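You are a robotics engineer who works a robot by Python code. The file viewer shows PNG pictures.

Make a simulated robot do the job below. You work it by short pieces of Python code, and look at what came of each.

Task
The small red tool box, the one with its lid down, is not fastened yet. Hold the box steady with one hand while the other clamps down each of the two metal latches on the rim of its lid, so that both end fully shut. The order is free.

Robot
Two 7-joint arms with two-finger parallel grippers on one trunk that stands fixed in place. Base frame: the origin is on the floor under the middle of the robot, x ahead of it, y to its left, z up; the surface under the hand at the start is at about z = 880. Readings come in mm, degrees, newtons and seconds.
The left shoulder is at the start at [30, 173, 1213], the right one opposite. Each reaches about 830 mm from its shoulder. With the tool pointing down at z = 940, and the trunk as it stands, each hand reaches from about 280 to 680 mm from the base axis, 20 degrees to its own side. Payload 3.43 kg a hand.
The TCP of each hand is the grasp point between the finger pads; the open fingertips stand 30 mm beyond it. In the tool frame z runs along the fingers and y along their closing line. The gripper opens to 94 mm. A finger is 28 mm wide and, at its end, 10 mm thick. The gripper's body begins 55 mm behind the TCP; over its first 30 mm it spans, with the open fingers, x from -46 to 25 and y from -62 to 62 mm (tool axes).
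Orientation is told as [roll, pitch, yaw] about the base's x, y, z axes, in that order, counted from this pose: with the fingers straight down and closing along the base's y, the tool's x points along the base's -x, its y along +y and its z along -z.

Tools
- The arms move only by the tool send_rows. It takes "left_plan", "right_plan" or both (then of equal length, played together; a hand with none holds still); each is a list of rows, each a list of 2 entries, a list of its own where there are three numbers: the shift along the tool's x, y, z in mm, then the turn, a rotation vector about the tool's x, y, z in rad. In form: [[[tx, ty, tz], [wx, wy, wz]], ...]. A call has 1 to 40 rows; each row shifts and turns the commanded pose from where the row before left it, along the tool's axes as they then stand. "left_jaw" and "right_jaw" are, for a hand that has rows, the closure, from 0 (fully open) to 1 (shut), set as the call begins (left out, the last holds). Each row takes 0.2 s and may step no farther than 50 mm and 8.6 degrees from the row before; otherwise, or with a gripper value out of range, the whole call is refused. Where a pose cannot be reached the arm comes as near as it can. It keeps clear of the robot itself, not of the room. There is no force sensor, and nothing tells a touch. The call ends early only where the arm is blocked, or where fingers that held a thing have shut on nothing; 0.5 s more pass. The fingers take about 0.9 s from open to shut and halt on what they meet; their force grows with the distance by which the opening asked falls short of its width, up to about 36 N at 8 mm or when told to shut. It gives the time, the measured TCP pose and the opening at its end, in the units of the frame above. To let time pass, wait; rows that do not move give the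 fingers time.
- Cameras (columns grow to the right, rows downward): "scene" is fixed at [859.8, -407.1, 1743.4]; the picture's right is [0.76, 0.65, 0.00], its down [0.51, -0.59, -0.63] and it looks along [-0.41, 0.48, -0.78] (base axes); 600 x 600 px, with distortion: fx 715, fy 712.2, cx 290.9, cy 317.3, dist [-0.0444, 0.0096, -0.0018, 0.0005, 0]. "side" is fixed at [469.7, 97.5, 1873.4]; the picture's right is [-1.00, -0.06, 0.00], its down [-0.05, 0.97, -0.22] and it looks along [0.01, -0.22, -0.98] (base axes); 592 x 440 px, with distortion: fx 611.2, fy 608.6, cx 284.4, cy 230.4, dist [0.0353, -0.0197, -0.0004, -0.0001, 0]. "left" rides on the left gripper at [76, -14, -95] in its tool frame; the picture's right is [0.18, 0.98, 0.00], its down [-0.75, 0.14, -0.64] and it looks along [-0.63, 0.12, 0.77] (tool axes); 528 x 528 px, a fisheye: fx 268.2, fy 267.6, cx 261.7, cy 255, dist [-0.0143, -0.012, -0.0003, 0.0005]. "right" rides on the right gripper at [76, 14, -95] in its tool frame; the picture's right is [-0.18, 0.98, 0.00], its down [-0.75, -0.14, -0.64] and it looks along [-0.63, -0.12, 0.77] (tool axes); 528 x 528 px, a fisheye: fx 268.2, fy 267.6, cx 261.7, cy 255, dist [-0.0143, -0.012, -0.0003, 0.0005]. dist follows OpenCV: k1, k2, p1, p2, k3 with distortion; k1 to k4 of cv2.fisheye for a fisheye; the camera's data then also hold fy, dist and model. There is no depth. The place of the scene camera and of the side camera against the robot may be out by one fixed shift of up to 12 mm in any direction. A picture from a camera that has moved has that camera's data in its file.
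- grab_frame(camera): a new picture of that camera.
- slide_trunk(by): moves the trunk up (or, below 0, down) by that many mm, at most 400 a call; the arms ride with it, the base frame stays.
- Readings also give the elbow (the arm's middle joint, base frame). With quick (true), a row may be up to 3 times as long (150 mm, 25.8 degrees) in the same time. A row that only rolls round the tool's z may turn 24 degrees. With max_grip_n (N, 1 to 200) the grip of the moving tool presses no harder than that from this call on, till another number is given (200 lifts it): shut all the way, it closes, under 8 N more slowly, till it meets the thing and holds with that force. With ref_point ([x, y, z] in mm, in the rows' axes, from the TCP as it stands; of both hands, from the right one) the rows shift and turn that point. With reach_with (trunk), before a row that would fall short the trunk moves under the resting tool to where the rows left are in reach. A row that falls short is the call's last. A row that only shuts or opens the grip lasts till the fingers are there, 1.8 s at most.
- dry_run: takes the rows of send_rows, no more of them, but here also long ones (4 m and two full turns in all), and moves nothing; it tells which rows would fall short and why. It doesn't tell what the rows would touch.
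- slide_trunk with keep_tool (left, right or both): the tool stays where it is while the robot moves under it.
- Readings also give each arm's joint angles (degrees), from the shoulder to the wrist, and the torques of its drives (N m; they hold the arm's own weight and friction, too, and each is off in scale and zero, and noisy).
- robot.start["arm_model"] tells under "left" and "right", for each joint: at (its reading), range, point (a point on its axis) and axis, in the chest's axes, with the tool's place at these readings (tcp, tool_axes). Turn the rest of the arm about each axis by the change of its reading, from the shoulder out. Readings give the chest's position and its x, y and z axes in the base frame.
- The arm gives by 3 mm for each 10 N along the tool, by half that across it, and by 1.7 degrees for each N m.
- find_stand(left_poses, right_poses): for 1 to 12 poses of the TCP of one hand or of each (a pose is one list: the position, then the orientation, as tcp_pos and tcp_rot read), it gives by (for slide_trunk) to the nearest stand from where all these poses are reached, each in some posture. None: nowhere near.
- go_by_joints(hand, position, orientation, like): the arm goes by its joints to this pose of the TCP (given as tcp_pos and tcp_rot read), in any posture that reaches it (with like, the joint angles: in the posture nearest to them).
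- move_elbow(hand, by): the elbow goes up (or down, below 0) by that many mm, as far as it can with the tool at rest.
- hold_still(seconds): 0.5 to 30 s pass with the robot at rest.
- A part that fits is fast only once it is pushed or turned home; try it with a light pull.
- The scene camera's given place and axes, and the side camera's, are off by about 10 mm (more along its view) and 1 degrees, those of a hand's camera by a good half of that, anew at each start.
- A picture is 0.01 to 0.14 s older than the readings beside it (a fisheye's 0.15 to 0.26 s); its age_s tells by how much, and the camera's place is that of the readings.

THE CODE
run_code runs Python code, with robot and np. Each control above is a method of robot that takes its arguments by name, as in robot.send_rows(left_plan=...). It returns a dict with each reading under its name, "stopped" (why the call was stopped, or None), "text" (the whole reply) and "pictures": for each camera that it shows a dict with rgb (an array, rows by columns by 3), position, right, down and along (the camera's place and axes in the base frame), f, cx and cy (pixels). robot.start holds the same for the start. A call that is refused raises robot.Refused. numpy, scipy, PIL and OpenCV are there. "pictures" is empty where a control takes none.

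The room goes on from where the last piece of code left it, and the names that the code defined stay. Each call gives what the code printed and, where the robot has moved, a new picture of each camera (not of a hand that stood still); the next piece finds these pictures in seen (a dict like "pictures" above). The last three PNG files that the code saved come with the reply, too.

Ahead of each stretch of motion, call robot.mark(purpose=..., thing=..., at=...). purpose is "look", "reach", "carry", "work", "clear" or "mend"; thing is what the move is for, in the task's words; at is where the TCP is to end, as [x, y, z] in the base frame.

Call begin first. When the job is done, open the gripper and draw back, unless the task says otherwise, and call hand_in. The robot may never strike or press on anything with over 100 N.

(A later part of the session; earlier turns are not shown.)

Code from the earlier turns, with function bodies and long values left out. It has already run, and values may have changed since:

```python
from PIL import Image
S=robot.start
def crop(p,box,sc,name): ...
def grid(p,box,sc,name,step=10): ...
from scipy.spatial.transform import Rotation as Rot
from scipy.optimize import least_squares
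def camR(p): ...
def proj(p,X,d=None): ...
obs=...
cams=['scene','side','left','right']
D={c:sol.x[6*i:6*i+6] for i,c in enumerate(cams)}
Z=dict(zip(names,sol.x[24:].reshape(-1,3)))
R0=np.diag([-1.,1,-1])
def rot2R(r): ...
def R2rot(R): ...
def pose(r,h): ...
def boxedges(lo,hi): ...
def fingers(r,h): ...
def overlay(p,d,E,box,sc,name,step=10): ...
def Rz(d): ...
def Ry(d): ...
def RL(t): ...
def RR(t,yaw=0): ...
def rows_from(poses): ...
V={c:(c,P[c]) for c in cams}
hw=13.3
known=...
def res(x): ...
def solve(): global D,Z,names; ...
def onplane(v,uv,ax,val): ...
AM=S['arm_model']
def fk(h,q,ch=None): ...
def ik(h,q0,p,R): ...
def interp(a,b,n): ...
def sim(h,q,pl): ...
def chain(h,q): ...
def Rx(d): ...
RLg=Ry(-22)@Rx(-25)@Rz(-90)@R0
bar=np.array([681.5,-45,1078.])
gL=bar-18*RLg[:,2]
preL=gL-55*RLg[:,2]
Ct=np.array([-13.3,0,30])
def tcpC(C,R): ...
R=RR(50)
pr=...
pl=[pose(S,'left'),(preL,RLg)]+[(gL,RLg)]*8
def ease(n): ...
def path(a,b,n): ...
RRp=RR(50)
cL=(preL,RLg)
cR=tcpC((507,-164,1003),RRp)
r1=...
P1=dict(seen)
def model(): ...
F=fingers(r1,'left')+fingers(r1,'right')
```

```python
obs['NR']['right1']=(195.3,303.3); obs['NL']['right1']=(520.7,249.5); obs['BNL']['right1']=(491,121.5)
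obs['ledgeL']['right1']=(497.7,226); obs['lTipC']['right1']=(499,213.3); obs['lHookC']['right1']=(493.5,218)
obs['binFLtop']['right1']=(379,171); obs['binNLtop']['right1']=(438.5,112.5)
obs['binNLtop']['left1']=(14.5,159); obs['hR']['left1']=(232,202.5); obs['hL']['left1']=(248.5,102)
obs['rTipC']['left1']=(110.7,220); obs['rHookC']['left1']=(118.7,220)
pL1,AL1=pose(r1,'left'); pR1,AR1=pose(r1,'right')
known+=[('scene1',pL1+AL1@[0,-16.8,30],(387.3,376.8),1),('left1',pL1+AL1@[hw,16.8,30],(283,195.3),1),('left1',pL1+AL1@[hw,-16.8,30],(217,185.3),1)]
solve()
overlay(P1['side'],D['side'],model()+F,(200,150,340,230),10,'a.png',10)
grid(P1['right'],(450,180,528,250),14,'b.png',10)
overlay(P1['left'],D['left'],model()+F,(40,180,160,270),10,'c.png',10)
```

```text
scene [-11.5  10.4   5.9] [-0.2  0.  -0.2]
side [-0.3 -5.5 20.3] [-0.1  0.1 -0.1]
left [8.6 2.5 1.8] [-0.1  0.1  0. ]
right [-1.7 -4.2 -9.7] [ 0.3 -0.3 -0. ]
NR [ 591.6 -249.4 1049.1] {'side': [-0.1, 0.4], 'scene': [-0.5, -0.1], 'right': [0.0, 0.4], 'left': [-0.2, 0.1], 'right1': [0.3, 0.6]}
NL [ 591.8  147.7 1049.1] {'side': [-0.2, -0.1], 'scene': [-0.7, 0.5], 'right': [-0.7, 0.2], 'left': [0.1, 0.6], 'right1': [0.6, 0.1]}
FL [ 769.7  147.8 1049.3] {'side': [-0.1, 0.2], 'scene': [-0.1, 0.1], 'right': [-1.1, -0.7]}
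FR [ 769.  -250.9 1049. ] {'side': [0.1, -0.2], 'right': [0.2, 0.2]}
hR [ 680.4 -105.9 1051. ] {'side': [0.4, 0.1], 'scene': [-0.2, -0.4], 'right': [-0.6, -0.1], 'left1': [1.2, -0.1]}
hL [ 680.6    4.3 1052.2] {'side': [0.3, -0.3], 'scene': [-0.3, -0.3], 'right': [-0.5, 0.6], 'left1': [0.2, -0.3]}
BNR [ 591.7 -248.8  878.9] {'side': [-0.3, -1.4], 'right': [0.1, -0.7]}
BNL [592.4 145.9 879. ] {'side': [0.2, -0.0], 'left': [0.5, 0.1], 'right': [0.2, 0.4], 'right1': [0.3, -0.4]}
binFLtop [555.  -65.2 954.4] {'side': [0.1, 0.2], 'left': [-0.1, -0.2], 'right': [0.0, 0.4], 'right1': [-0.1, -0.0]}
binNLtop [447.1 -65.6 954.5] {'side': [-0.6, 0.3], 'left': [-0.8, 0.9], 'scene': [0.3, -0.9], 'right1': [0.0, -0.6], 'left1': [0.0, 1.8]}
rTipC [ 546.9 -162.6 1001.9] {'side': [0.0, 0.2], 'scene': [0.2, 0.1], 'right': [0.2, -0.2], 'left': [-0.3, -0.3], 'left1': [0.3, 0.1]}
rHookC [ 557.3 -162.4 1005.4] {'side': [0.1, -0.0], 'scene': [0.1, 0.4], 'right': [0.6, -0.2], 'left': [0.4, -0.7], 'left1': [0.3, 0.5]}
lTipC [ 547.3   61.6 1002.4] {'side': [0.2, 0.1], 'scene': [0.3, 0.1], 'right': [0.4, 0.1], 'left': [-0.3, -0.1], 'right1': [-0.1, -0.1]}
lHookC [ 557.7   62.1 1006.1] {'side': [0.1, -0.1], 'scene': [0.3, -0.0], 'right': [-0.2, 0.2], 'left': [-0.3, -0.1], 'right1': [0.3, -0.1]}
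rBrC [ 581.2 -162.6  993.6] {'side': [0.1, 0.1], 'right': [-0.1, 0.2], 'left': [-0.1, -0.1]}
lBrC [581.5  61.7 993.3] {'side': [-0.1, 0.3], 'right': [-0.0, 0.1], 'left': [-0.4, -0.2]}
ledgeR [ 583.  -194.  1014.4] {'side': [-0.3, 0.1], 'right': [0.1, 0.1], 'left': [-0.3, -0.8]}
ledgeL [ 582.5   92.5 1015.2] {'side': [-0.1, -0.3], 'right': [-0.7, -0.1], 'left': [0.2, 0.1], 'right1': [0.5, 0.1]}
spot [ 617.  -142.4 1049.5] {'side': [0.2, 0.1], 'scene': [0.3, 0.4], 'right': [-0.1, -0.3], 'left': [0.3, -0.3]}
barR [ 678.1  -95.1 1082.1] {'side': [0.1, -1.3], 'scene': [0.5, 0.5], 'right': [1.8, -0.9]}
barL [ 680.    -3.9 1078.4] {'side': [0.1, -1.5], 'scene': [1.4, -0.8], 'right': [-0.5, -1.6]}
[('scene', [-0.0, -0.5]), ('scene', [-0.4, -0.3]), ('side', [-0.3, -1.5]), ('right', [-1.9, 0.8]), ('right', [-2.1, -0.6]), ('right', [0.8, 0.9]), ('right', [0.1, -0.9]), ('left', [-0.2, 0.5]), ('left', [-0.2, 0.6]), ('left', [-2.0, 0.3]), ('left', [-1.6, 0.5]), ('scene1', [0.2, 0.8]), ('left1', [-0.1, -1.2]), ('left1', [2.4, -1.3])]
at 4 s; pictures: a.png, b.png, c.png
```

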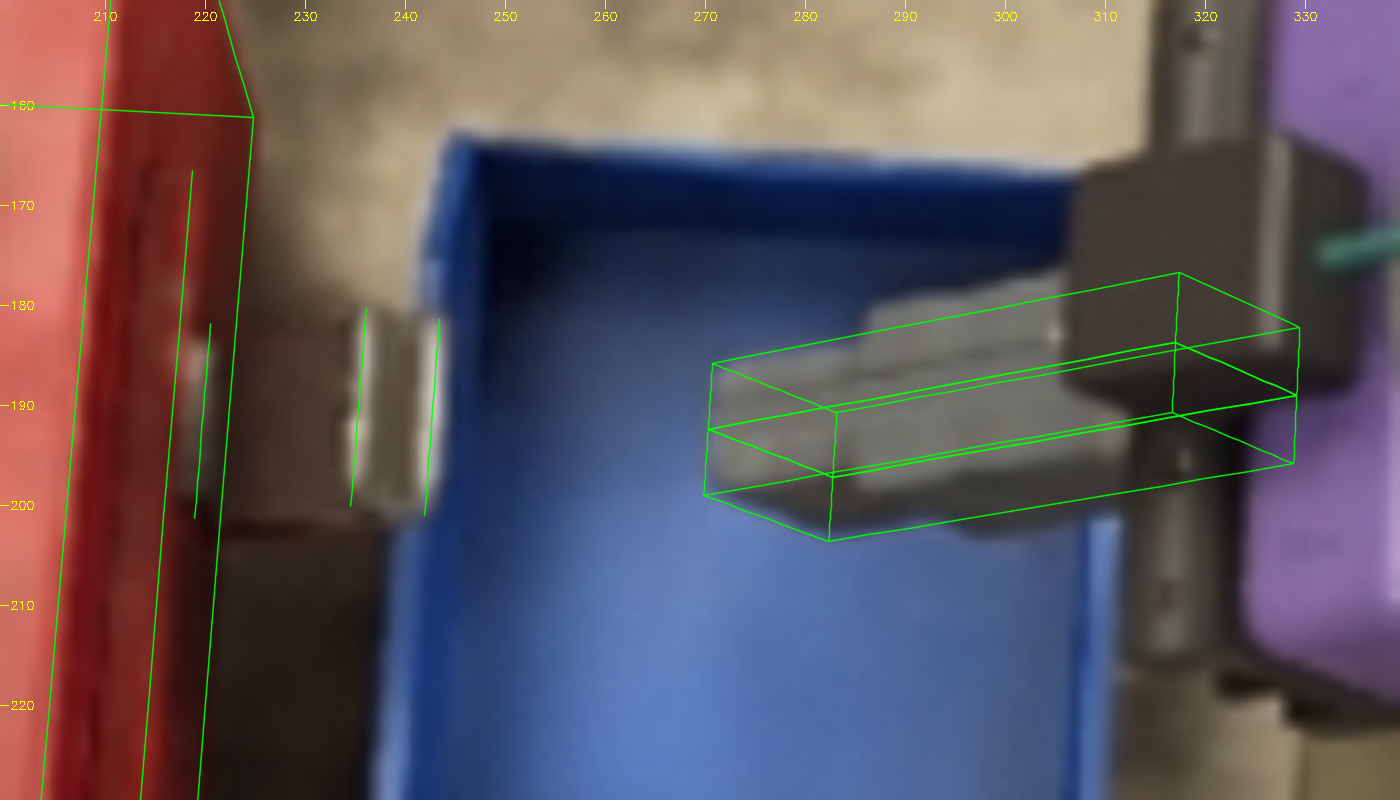

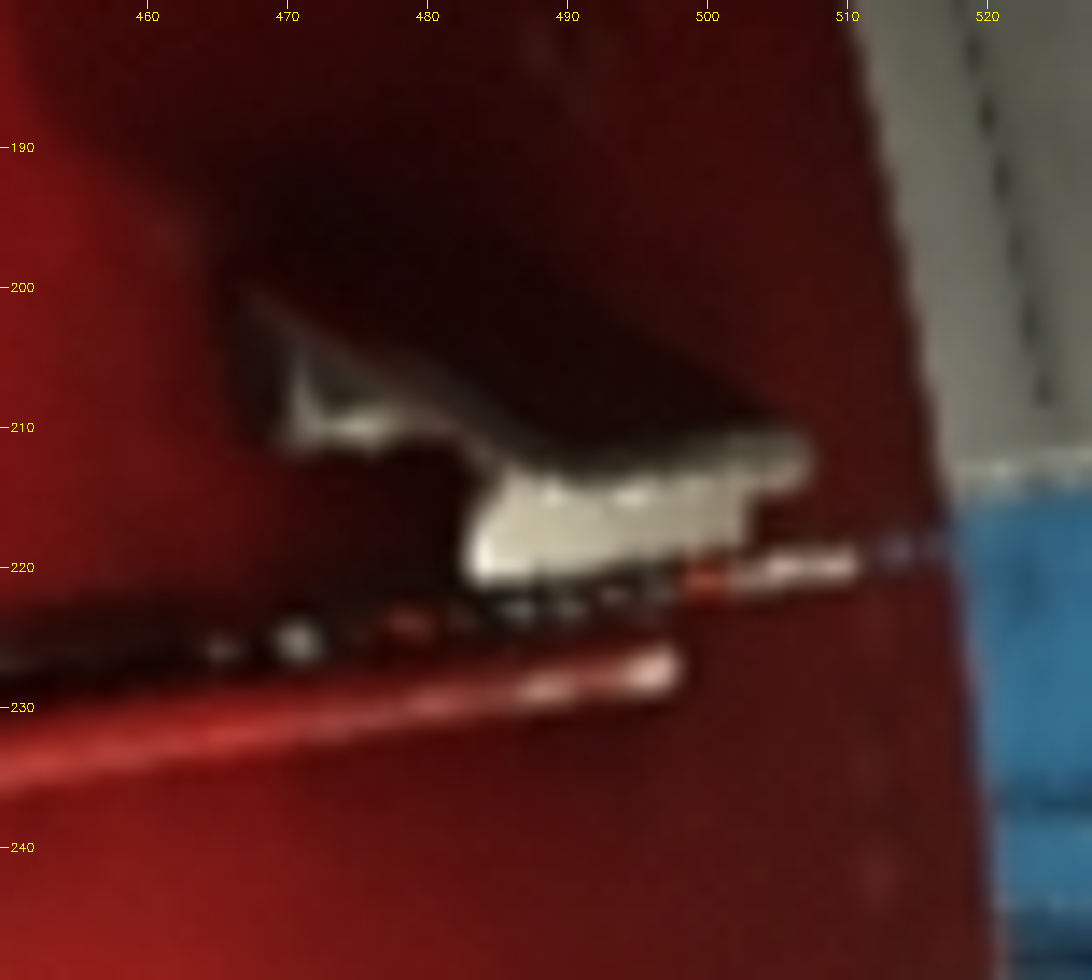

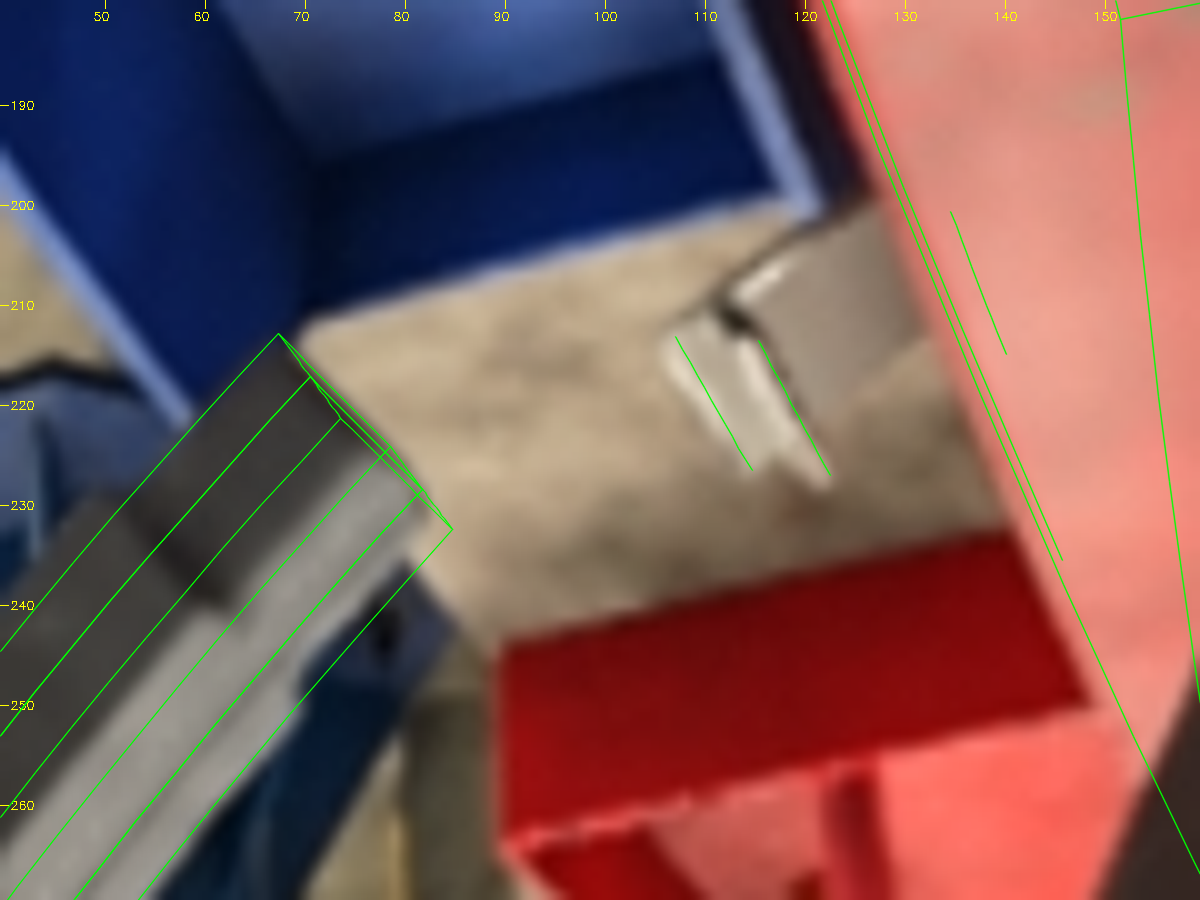

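```python
print('bar',onplane('right1',(375,293.7),0,680.5),onplane('scene',(391,420),0,680.5),onplane('side',(129,255),0,680.5),onplane('left1',(250.5,180),0,680.5))
print('root',onplane('right1',(466.5,200.5),1,46.3),onplane('right1',(487,211),1,46.3),onplane('right1',(507.5,212),1,77),onplane('right1',(471,211),1,48),onplane('right',(364,174),1,-178))
bar=np.array([680.5,-45,1078.5]); gL=bar-18*RLg[:,2]+[0,-1,1.3]
robot.mark(purpose='reach',thing='handle of the small red tool box',at=gL.tolist())
r2=robot.send_rows(left_plan=rows_from(path(cL,(gL,RLg),5))); cL=(gL,RLg)
print(r2['stopped'],r2['left_tcp_pos'],gL)
if r2['stopped'] is None:
    r2=robot.send_rows(left_plan=[[[0,0,0],[0,0,0]]],left_jaw=1)
    print(r2['text'])
```

```text
bar [ 680.5  -48.4 1080.1] [ 680.5  -57.1 1091. ] [ 680.5  -46.3 1077.3] [ 680.5  -41.5 1078.9]
root [583.4  46.3 983.6] [550.7  46.3 998.9] [ 547.5   77.  1002.2] [580.6  48.  995.3] [ 576.9 -178.   984.8]
None [674.6, -38.3, 1094.0] [ 674.4  -38.4 1094.9]
clock: 6.0
left_tcp_pos: [674.6, -38.4, 1094.0]
left_tcp_rot: [24.0, -23.0, -100.0]
left_gripper_width: 9.6
left_joint angles: [-2.2, 67.7, 28.2, 50.4, -32.1, 46.7, -71.2]
left_joint torques: [-6.65, -18.6, 4.54, -4.43, 0.31, -0.51, -0.01]
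left_elbow: [342.1, 179.1, 1311.2]
right_tcp_pos: [475.1, -162.3, 1011.1]
right_tcp_rot: [0.1, -49.8, -0.2]
right_gripper_width: 0.0
right_joint angles: [-50.1, 65.6, -59.5, 136.5, -16.5, -50.0, 42.4]
right_joint torques: [-2.3, -9.85, -3.75, -1.84, 0.61, -0.62, -0.02]
right_elbow: [245.5, -13.5, 1394.6]
left joints allow a turn about the tool's z of: [110.0, -270.0]
trunk travel left (down, up): [-329.0, 81.0]
chest position: [-0.9, -0.4, 1213.5]
chest axes: [[1.0, 0.0, 0.0], [0.0, 1.0, 0.0], [0.0, 0.0, 1.0]]
at 6 s; pictures: scene, left, side
```

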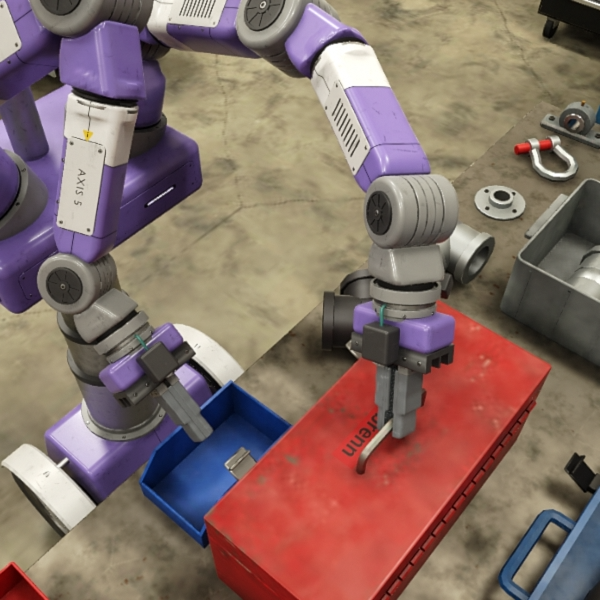

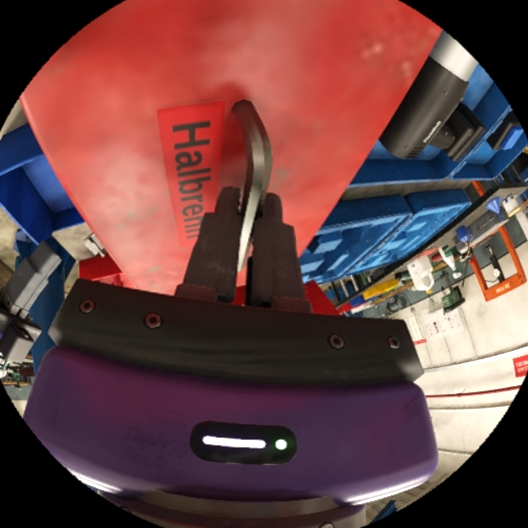

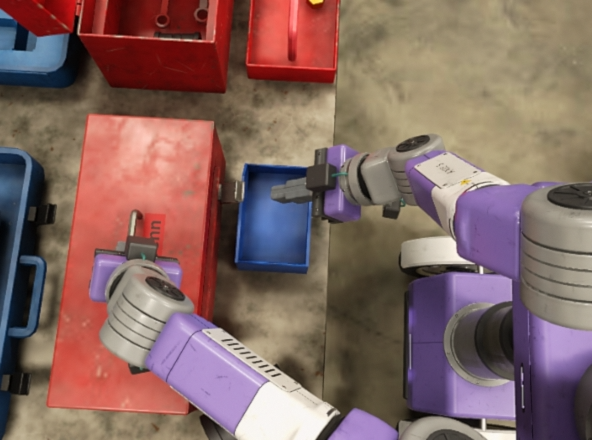

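```python
H=np.array([581,985.5]); rad=29
def arcC(a,y): return (H[0]-rad*np.sin(np.radians(a)),y,H[1]+rad*np.cos(np.radians(a))+0.8)
def goR(poses,purpose,thing,**k):
    global cR
    robot.mark(purpose=purpose,thing=thing,at=poses[-1][0].tolist())
    r=robot.send_rows(right_plan=rows_from([cR]+poses),**k); cR=poses[-1]
    p,A=pose(r,'right')
    print('stopped',r['stopped'],'C',p+A@Ct,'cmd',cR[0]+cR[1]@Ct,'rot',r['right_tcp_rot'],'\n q',r['right_joint angles'],'tau',r['right_joint torques'],'elbow',r['right_elbow'],'\n left',r['left_tcp_pos'],r['left_gripper_width'],r['left_joint torques'])
    return r
y=-164
r3=goR([tcpC(c,RRp) for c in[(516,y,997),(530,y,992),(543,y,991),arcC(79,y)]],'reach','right metal latch')
if r3['stopped'] is None:
    r4=goR([tcpC(arcC(a,y),RRp) for a in(70,58,46,35,25,16,9,4,1)],'work','right metal latch')
```

```text
stopped None C [ 551.9 -162.   989.6] cmd [ 552.5 -164.   991.8] rot [0.1, -49.8, -0.2] 
 q [-45.8, 68.1, -57.9, 126.4, -18.2, -45.0, 44.8] tau [-2.47, -10.48, -4.1, -2.59, 0.82, -0.5, 0.11] elbow [265.3, -22.4, 1375.1] 
 left [674.6, -38.4, 1094.0] 9.5 [-6.75, -18.45, 4.52, -4.64, 0.31, -0.36, -0.01]
stopped None C [ 575.2 -161.8 1015.3] cmd [ 580.5 -164.  1015.3] rot [-0.2, -49.4, -0.1] 
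 q [-45.3, 63.2, -58.2, 122.0, -23.0, -37.6, 45.6] tau [-2.5, -12.45, -5.28, -6.92, 1.51, -1.31, 0.06] elbow [261.9, -41.1, 1400.6] 
 left [675.1, -38.4, 1094.0] 9.6 [-6.82, -18.67, 4.99, -3.29, 0.64, 0.33, -0.01]
at 9 s; pictures: scene, right, side
```

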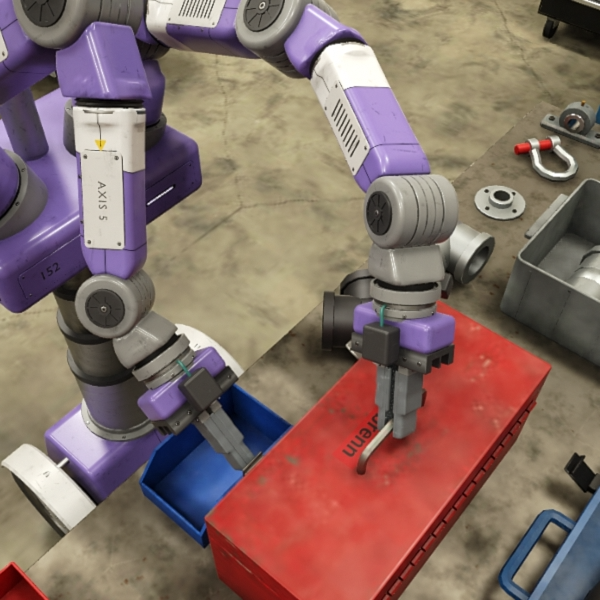

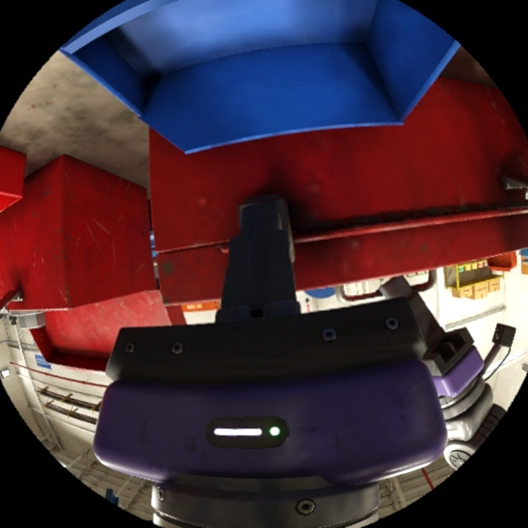

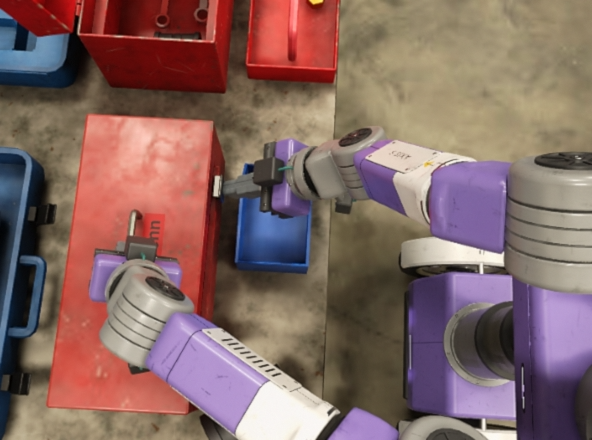

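```python
P4=dict(seen); P4['left']=robot.grab_frame(camera='left')['pictures']['left']
for c in cams: V[c+'4']=(c,P4[c])
def latchE(a,y):
    u=np.array([-np.sin(np.radians(a)),0,np.cos(np.radians(a))]); n=np.array([u[2],0,-u[0]]); h=np.array([H[0],y,H[1]]); w=np.array([0,15,0])
    return [(h+38*u-w,h+38*u+w),(h+30*u+8*n-w,h+30*u+8*n+w),(h+w,h+38*u+w),(h-w,h+38*u-w)]
def pair(p,d,E,box,sc,name,gain=1):
    p=dict(p); p['rgb']=(255*(p['rgb']/255.)**(1/gain)).astype(np.uint8)
    overlay(p,d,E,box,sc,name); b=np.array(Image.open(name)); grid(p,box,sc,name); a=np.array(Image.open(name)); Image.fromarray(np.hstack([a,b])).save(name)
pair(P4['side'],D['side'],latchE(0,-162.6),(195,160,245,215),14,'a.png')
pair(P4['scene'],D['scene'],latchE(0,-162.6),(225,435,275,485),14,'b.png')
pair(P4['right'],D['right'],latchE(0,-162.6),(225,180,325,280),7,'c.png',1.8)
```

```text
at 9 s; pictures: a.png, b.png, c.png
```

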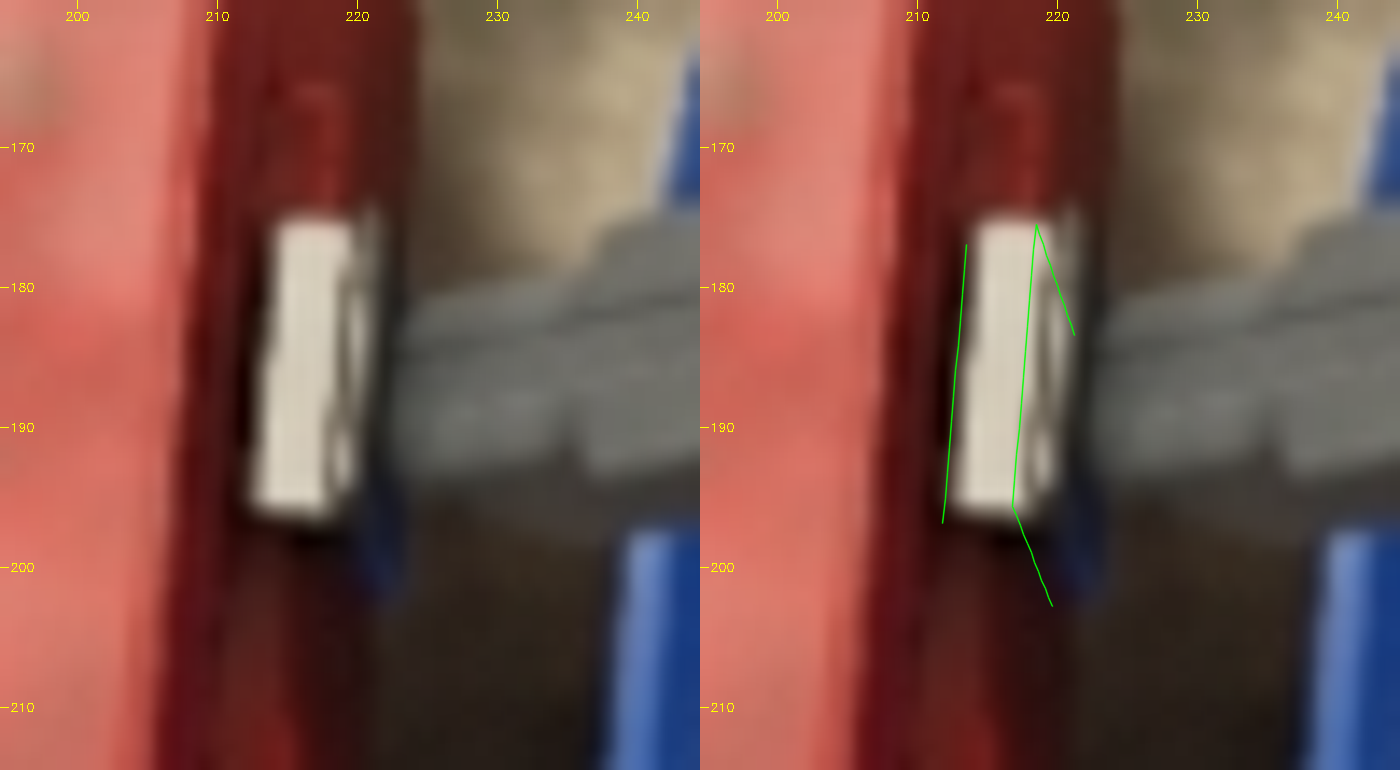

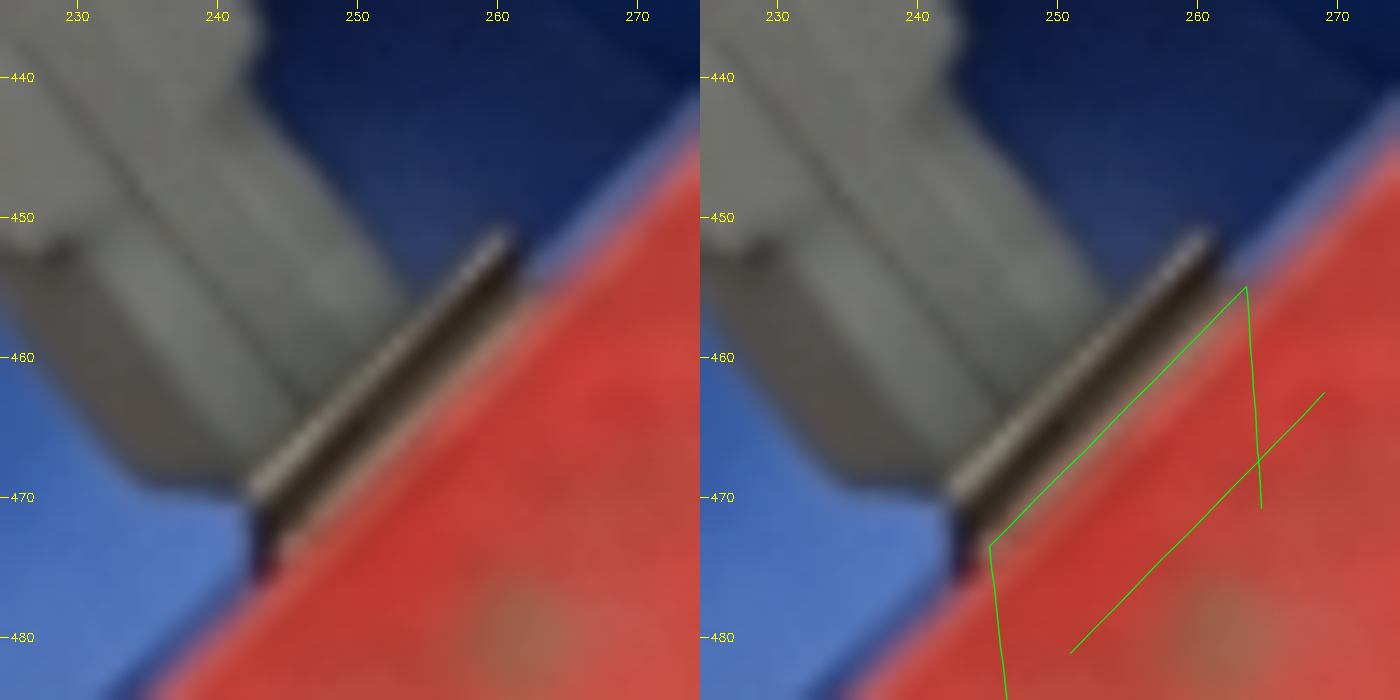

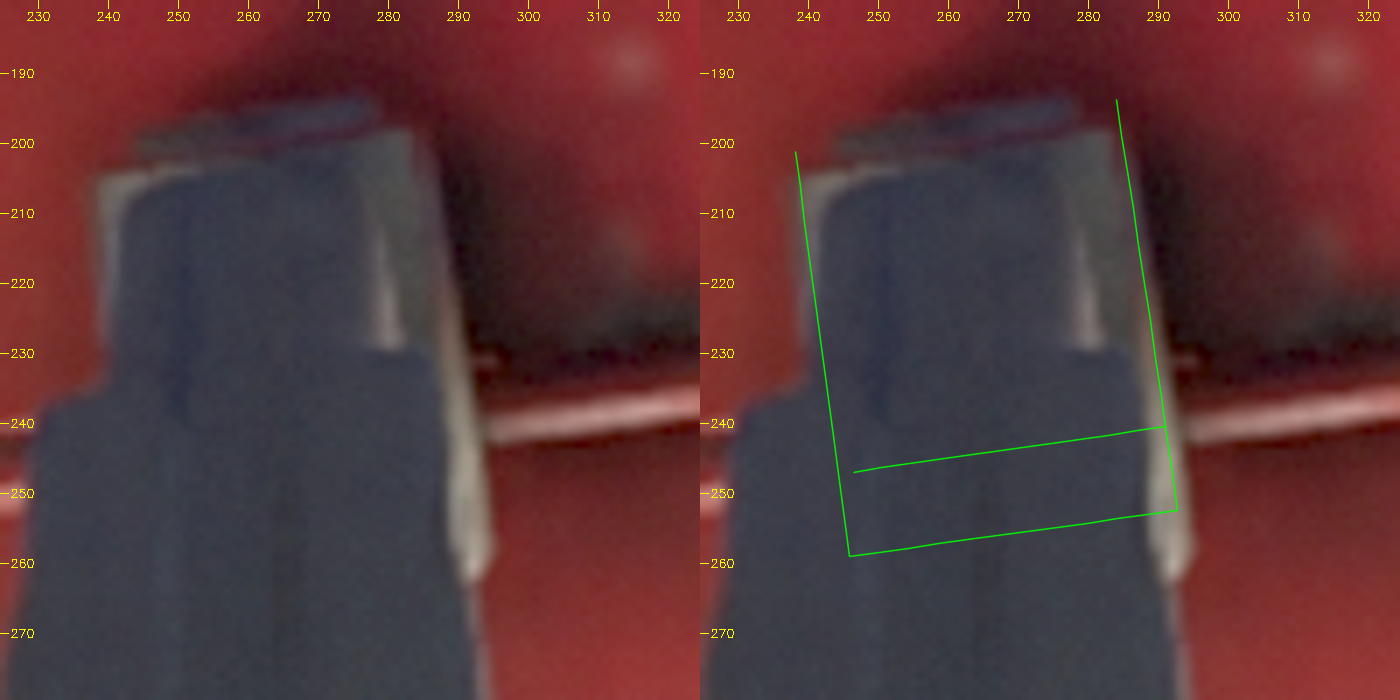

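```python
def tri(o):
    s=least_squares(lambda X:np.concatenate([proj(V[v][1],X,D[V[v][0]])[0]-uv for v,uv in o.items()]),[580.,-100,1000]); return s.x,s.fun
print('tip',tri({'side4':(219.9,184.6),'scene4':(251.5,460.3)}))
print('hook front',onplane('side4',(213.2,185.6),2,1020),'ledge back',onplane('side4',(213.3,170),2,1015),'ledge front',onplane('side4',(219.3,170),2,1015))
print('plate bottom',onplane('right4',(238,204.5),0,576),onplane('right4',(284.5,198),0,576),'top',onplane('right4',(293,263),0,576),'bracket bottom',onplane('right4',(260,195.5),0,582))
def force(h,ra,rb):
    q=np.array(rb[h+'_joint angles']); J=[]
    a,A,_=fk(h,q)
    for i in range(7):
        dq=q.copy(); dq[i]+=0.01; b,B,_=fk(h,dq); J.append(((b+B@Ct)-(a+A@Ct))/1000/np.radians(0.01))
    return np.linalg.lstsq(np.array(J),np.array(rb[h+'_joint torques'])-ra[h+'_joint torques'],rcond=None)[0]
print(force('right',r3,r4),force('left',r3,r4))
```

```text
tip (array([ 577.2, -162.8, 1028.2]), array([ 0.1, -0.1,  0.1,  0. ]))
hook front [ 587.8 -163.2 1020. ] ledge back [ 590.3 -188.2 1015. ] ledge front [ 581.6 -188.7 1015. ]
plate bottom [ 576.  -177.1  988.8] [ 576.  -147.7  989.5] top [ 576.  -148.3 1030. ] bracket bottom [ 582.  -163.1  984. ]
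[11.1 -0.8  0.3] [-5.5  1.6  1.6]
at 9 s; pictures: none, as the robot has not moved
```

```python
r5=goR([tcpC((x,-164,1015.3),RRp) for x in(583.5,586)],'work','right metal latch')
print(force('right',r3,r5),force('left',r3,r5))
P5={c:robot.grab_frame(camera=c)['pictures'][c] for c in cams}
for c in cams: V[c+'5']=(c,P5[c])
def cmp(ps,box,sc,name,gain=1):
    out=[]
    for p in ps:
        p=dict(p); p['rgb']=(255*(p['rgb']/255.)**(1/gain)).astype(np.uint8); grid(p,box,sc,name); out.append(np.array(Image.open(name)))
    Image.fromarray(np.hstack(out)).save(name)
cmp([P4['side'],P5['side']],(195,160,245,215),14,'a.png')
cmp([P4['scene'],P5['scene']],(225,435,275,485),14,'b.png')
cmp([P4['right'],P5['right']],(225,180,325,280),7,'c.png',1.8)
```

```text
stopped None C [ 578.8 -161.9 1014.8] cmd [ 586.  -164.  1015.3] rot [-0.2, -49.5, -0.1] 
 q [-45.3, 63.5, -58.5, 121.1, -23.8, -37.1, 46.7] tau [-3.32, -11.7, -5.19, -8.2, 1.44, -1.66, 0.06] elbow [258.4, -40.0, 1398.4] 
 left [676.6, -37.5, 1092.8] 9.6 [-8.28, -18.15, 4.87, -0.89, 0.85, 1.64, -0.14]
[15.3  0.3 -1.8] [-13.9   2.8   2.8]
at 10 s; pictures: scene, right, side, a.png, b.png, c.png
```

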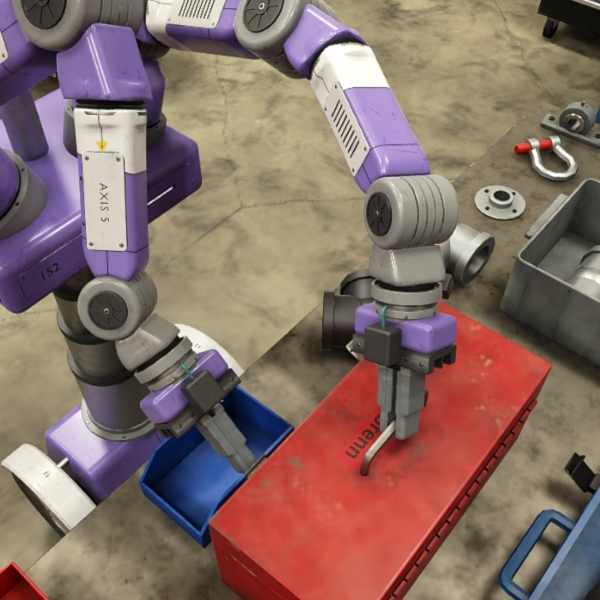

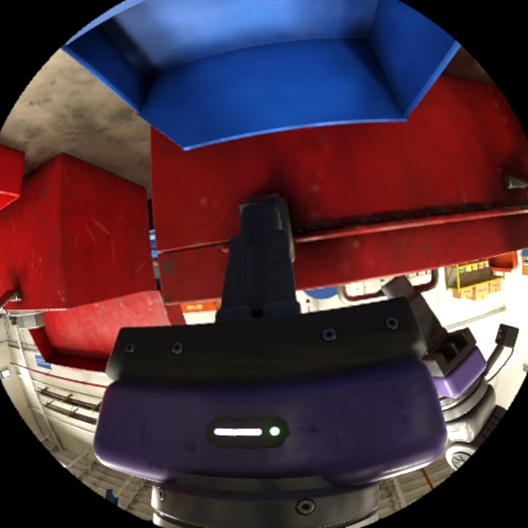

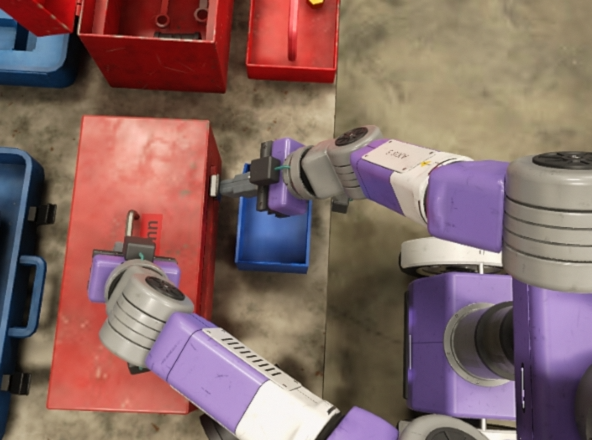

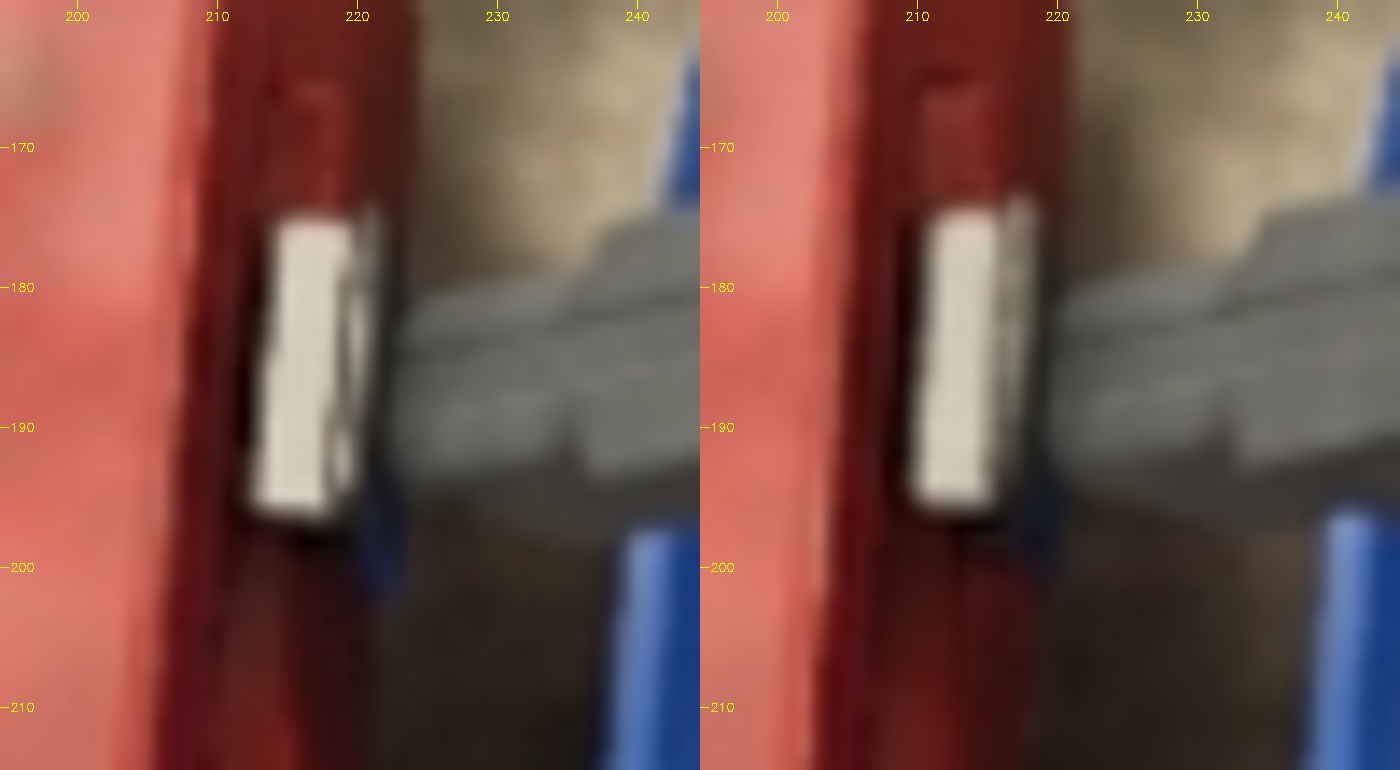

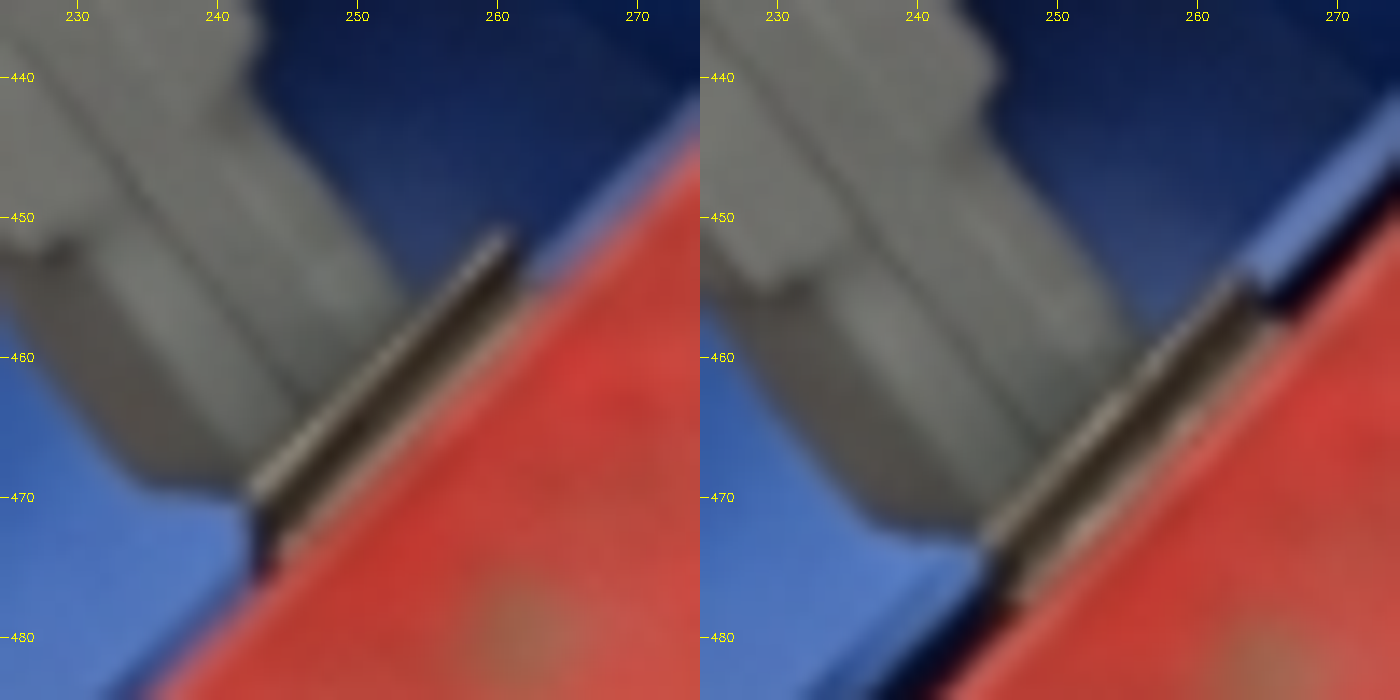

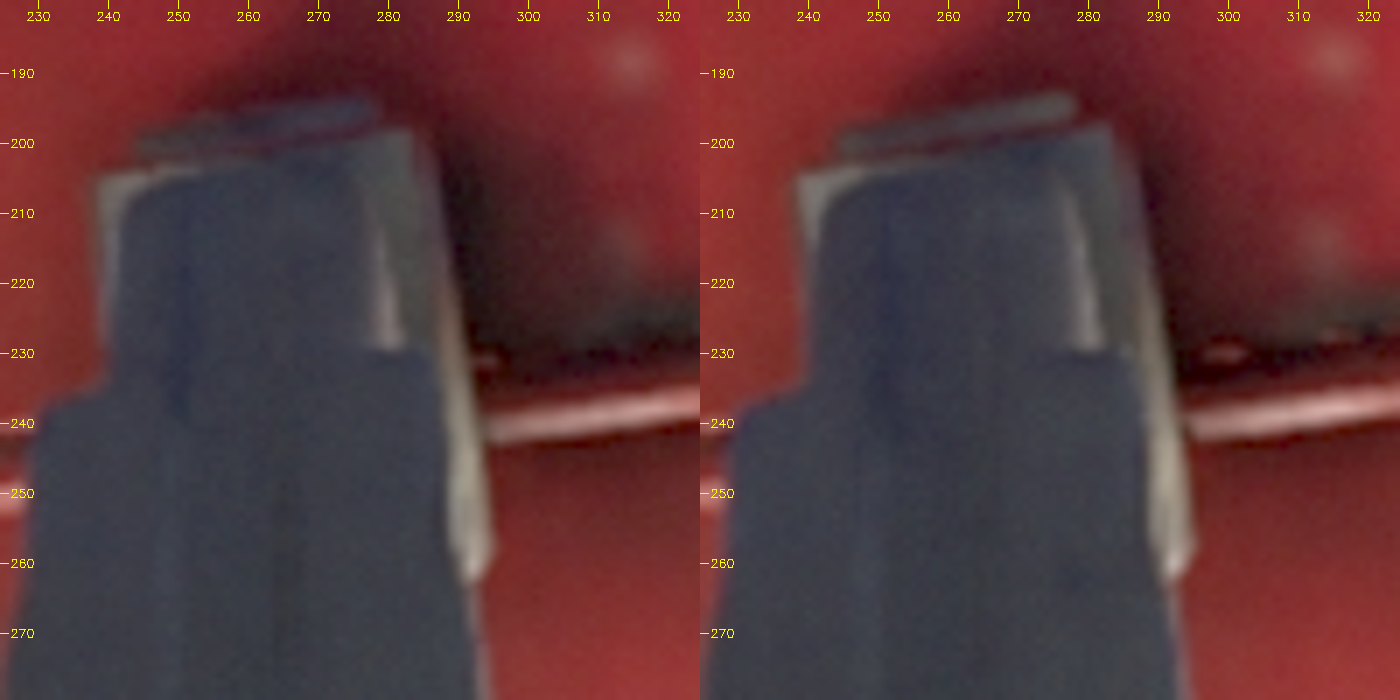

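```python
q5=np.array(r5['right_joint angles']); ql=np.array(r5['left_joint angles'])
print('check'); sim('right',np.array(r2['right_joint angles']),[pose(r2,'right'),pose(r3,'right'),pose(r4,'right')])
def simq(q,pl):
    dm=1e9
    for a,b in zip(pl[:-1],pl[1:]):
        for p,R in interp(a,b,8):
            q,e=ik('right',q,p,R); dm=min(dm,np.linalg.norm(chain('left',ql)[:,None]-chain('right',q)[None],axis=2).min())
    return q,dm
for t,yaw,ph in[(50,0,0),(45,15,0),(45,30,0),(45,0,20),(45,0,35),(40,0,30),(45,15,15),(35,0,20),(35,20,0),(45,10,30)]:
    R=Rz(yaw)@Rx(ph)@RR(t)
    q,dm=simq(q5,[cR,tcpC((535,-150,1012),RRp),tcpC((515,61,1000),R),tcpC((552,61,990),R),tcpC((578,61,1015),R)])
    pts=fk('right',q)[2]; print(t,yaw,ph,q,'el',pts[3],'wr',pts[5],round(dm))
print('tee',tri({'side':(276,364),'left':(201,162)}),onplane('side',(245,390),2,925),onplane('side',(276,364),2,925),onplane('side',(200,416),2,925),onplane('side',(308,412),2,925))
```

```text
check
right [ 520.4 -161.9  998.8] [-45.5  67.9 -57.6 126.2 -18.1 -44.7  44.5] 0.0 elbow [ 264.8  -24.1 1378.2] wrist [ 363.8 -161.6 1131.1]
right [ 543.8 -161.6 1024.7] [-45.7  63.4 -58.5 122.  -23.  -37.5  46.1] 0.0 elbow [ 258.   -38.1 1398.6] wrist [ 388.1 -160.5 1158.1]
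50 0 0 [-68.7  76.8 -52.2 105.1   2.3 -11.3  48.6] el [ 171.3   77.6 1360.6] wr [ 389.4   61.1 1155.9] 91
45 15 0 [-57.3  65.5 -44.3 107.1 -22.6 -17.2  47. ] el [ 214.2   16.1 1399.9] wr [ 408.4   15.6 1171.8] 142
45 30 0 [-50.3  62.4 -43.2 107.3 -44.8 -27.1  50.1] el [ 238.1  -16.5 1405. ] wr [ 425.9  -26.7 1171.8] 164
45 0 20 [-53.6  63.4 -39.7 109.1 -12.7 -22.9  58.1] el [ 225.8   -0.5 1404.2] wr [ 402.4    7.4 1162.3] 157
45 0 35 [-44.9  60.9 -34.6 111.9 -20.4 -36.6  67. ] el [ 252.9  -35.7 1403. ] wr [ 402.4  -28.9 1143.4] 178
40 0 30 [-42.7  57.7 -31.7 109.  -27.9 -25.9  67.5] el [ 254.   -53.2 1413.4] wr [ 416.7  -24.7 1163.5] 171
45 15 15 [-47.2  60.1 -37.7 108.5 -34.2 -26.1  57.7] el [ 244.5  -32.  1409.9] wr [ 418.9  -23.6 1166.4] 169
35 0 20 [-40.9  55.2 -26.4 103.8 -29.6  -8.5  61.6] el [ 253.5  -65.3 1420.7] wr [ 432.3   -2.2 1188.7] 153
35 20 0 [-40.8  55.2 -25.  100.4 -41.3   1.1  46. ] el [ 253.2  -64.6 1420.6] wr [ 441.1   11.2 1199.9] 134
45 10 30 [-41.5  59.2 -34.4 109.9 -35.5 -35.3  67.3] el [ 261.1  -54.  1405.5] wr [ 418.7  -46.6 1150.8] 170
tee (array([485.4,  80.2, 935.2]), array([-0.1,  0.2, -0.2, -0.1])) [528.7 119.6 925. ] [485.4  79.8 925. ] [591.4 159.6 925. ] [434.8 145.4 925. ]
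at 10 s; pictures: none, as the robot has not moved
```

```python
from scipy.interpolate import CubicSpline
R2=Rx(25)@RR(45)
def spline(pts,Ra,Rb,n):
    pts=np.array(pts,float); s=np.r_[0,np.cumsum(np.linalg.norm(np.diff(pts,axis=0),axis=1))]; s/=s[-1]
    cs=CubicSpline(s,pts,bc_type='natural'); w=Rot.from_matrix(Ra.T@Rb).as_rotvec()
    return [tcpC(cs(u),Ra@Rot.from_rotvec(w*u).as_matrix()) for u in ease(n)]
pl=spline([(586,-164,1015.3),(556,-156,1014),(527,-95,1008),(516,-20,1000),(517,35,992),(527,56,989),(542,60.5,988)],RRp,R2,14)
for p,R in pl: print(p+R@Ct)
d=robot.dry_run(right_plan=rows_from([cR]+pl+[tcpC(arcC(a,60.5),R2) for a in(79,50,25,0)]))['text']; print(d)
if d.strip()=='every row is in reach':
    r6=goR(pl,'reach','left metal latch')
```

```text
[ 576.3 -162.5 1015. ]
[ 562.8 -159.1 1014.4]
[ 548.8 -150.4 1013.4]
[ 537.8 -133.6 1011.7]
[ 530.2 -110.  1009.4]
[ 524.9  -83.9 1007. ]
[ 520.7  -58.5 1004.5]
[ 517.5  -34.1 1001.8]
[515.2 -10.6 998.7]
[514.5  11.9 995.4]
[516.6  33.1 992.3]
[522.3  50.8 989.8]
[532.5  58.6 988.5]
[542.   60.5 988. ]
every row is in reach
stopped None C [542.3  60.3 986.8] cmd [542.   60.5 988. ] rot [33.4, -39.8, -22.9] 
 q [-54.5, 65.7, -38.7, 117.1, -9.8, -35.1, 60.2] tau [-2.45, -12.04, -2.05, -3.15, 0.37, -0.85, 0.04] elbow [224.5, 10.5, 1391.7] 
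 left [676.6, -37.5, 1092.8] 9.6 [-7.49, -17.46, 4.61, -2.17, 0.64, 0.86, -0.2]
at 14 s; pictures: scene, right, side
```

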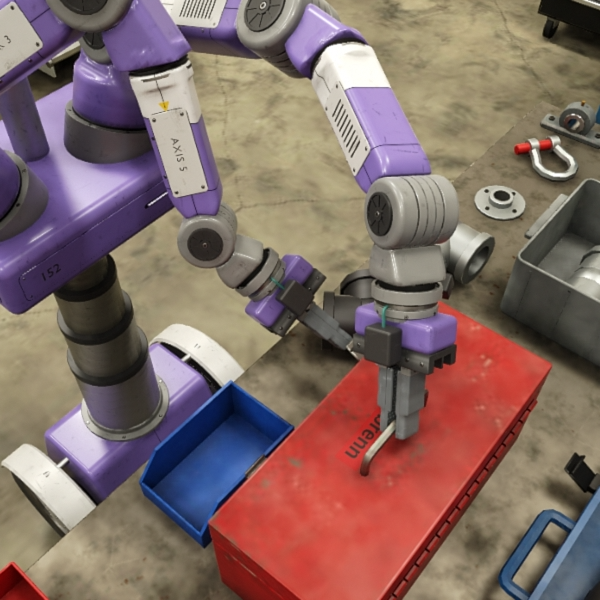

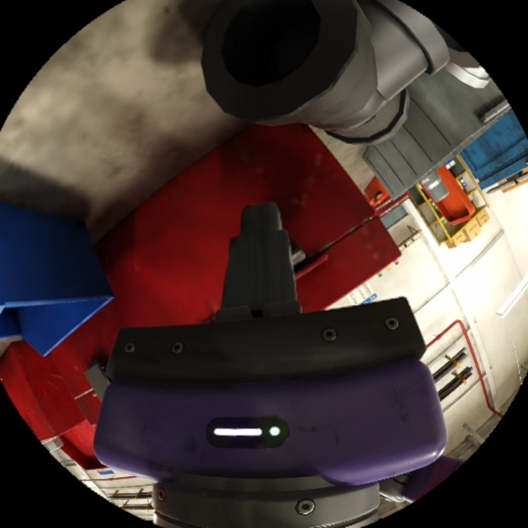

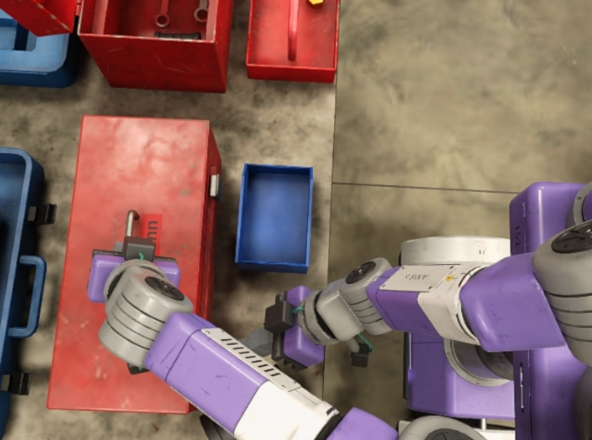

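```python
P6=dict(seen)
for c in ('side','scene','right'): V[c+'6']=(c,P6[c])
cmp([P5['side'],P6['side']],(195,160,245,215),14,'a.png')
pair(P6['right'],D['right'],model(),(220,110,420,320),4,'b.png',1.8)
pair(P6['side'],D['side'],model(),(30,100,260,430),3,'c.png')
```

```text
at 14 s; pictures: a.png, b.png, c.png
```

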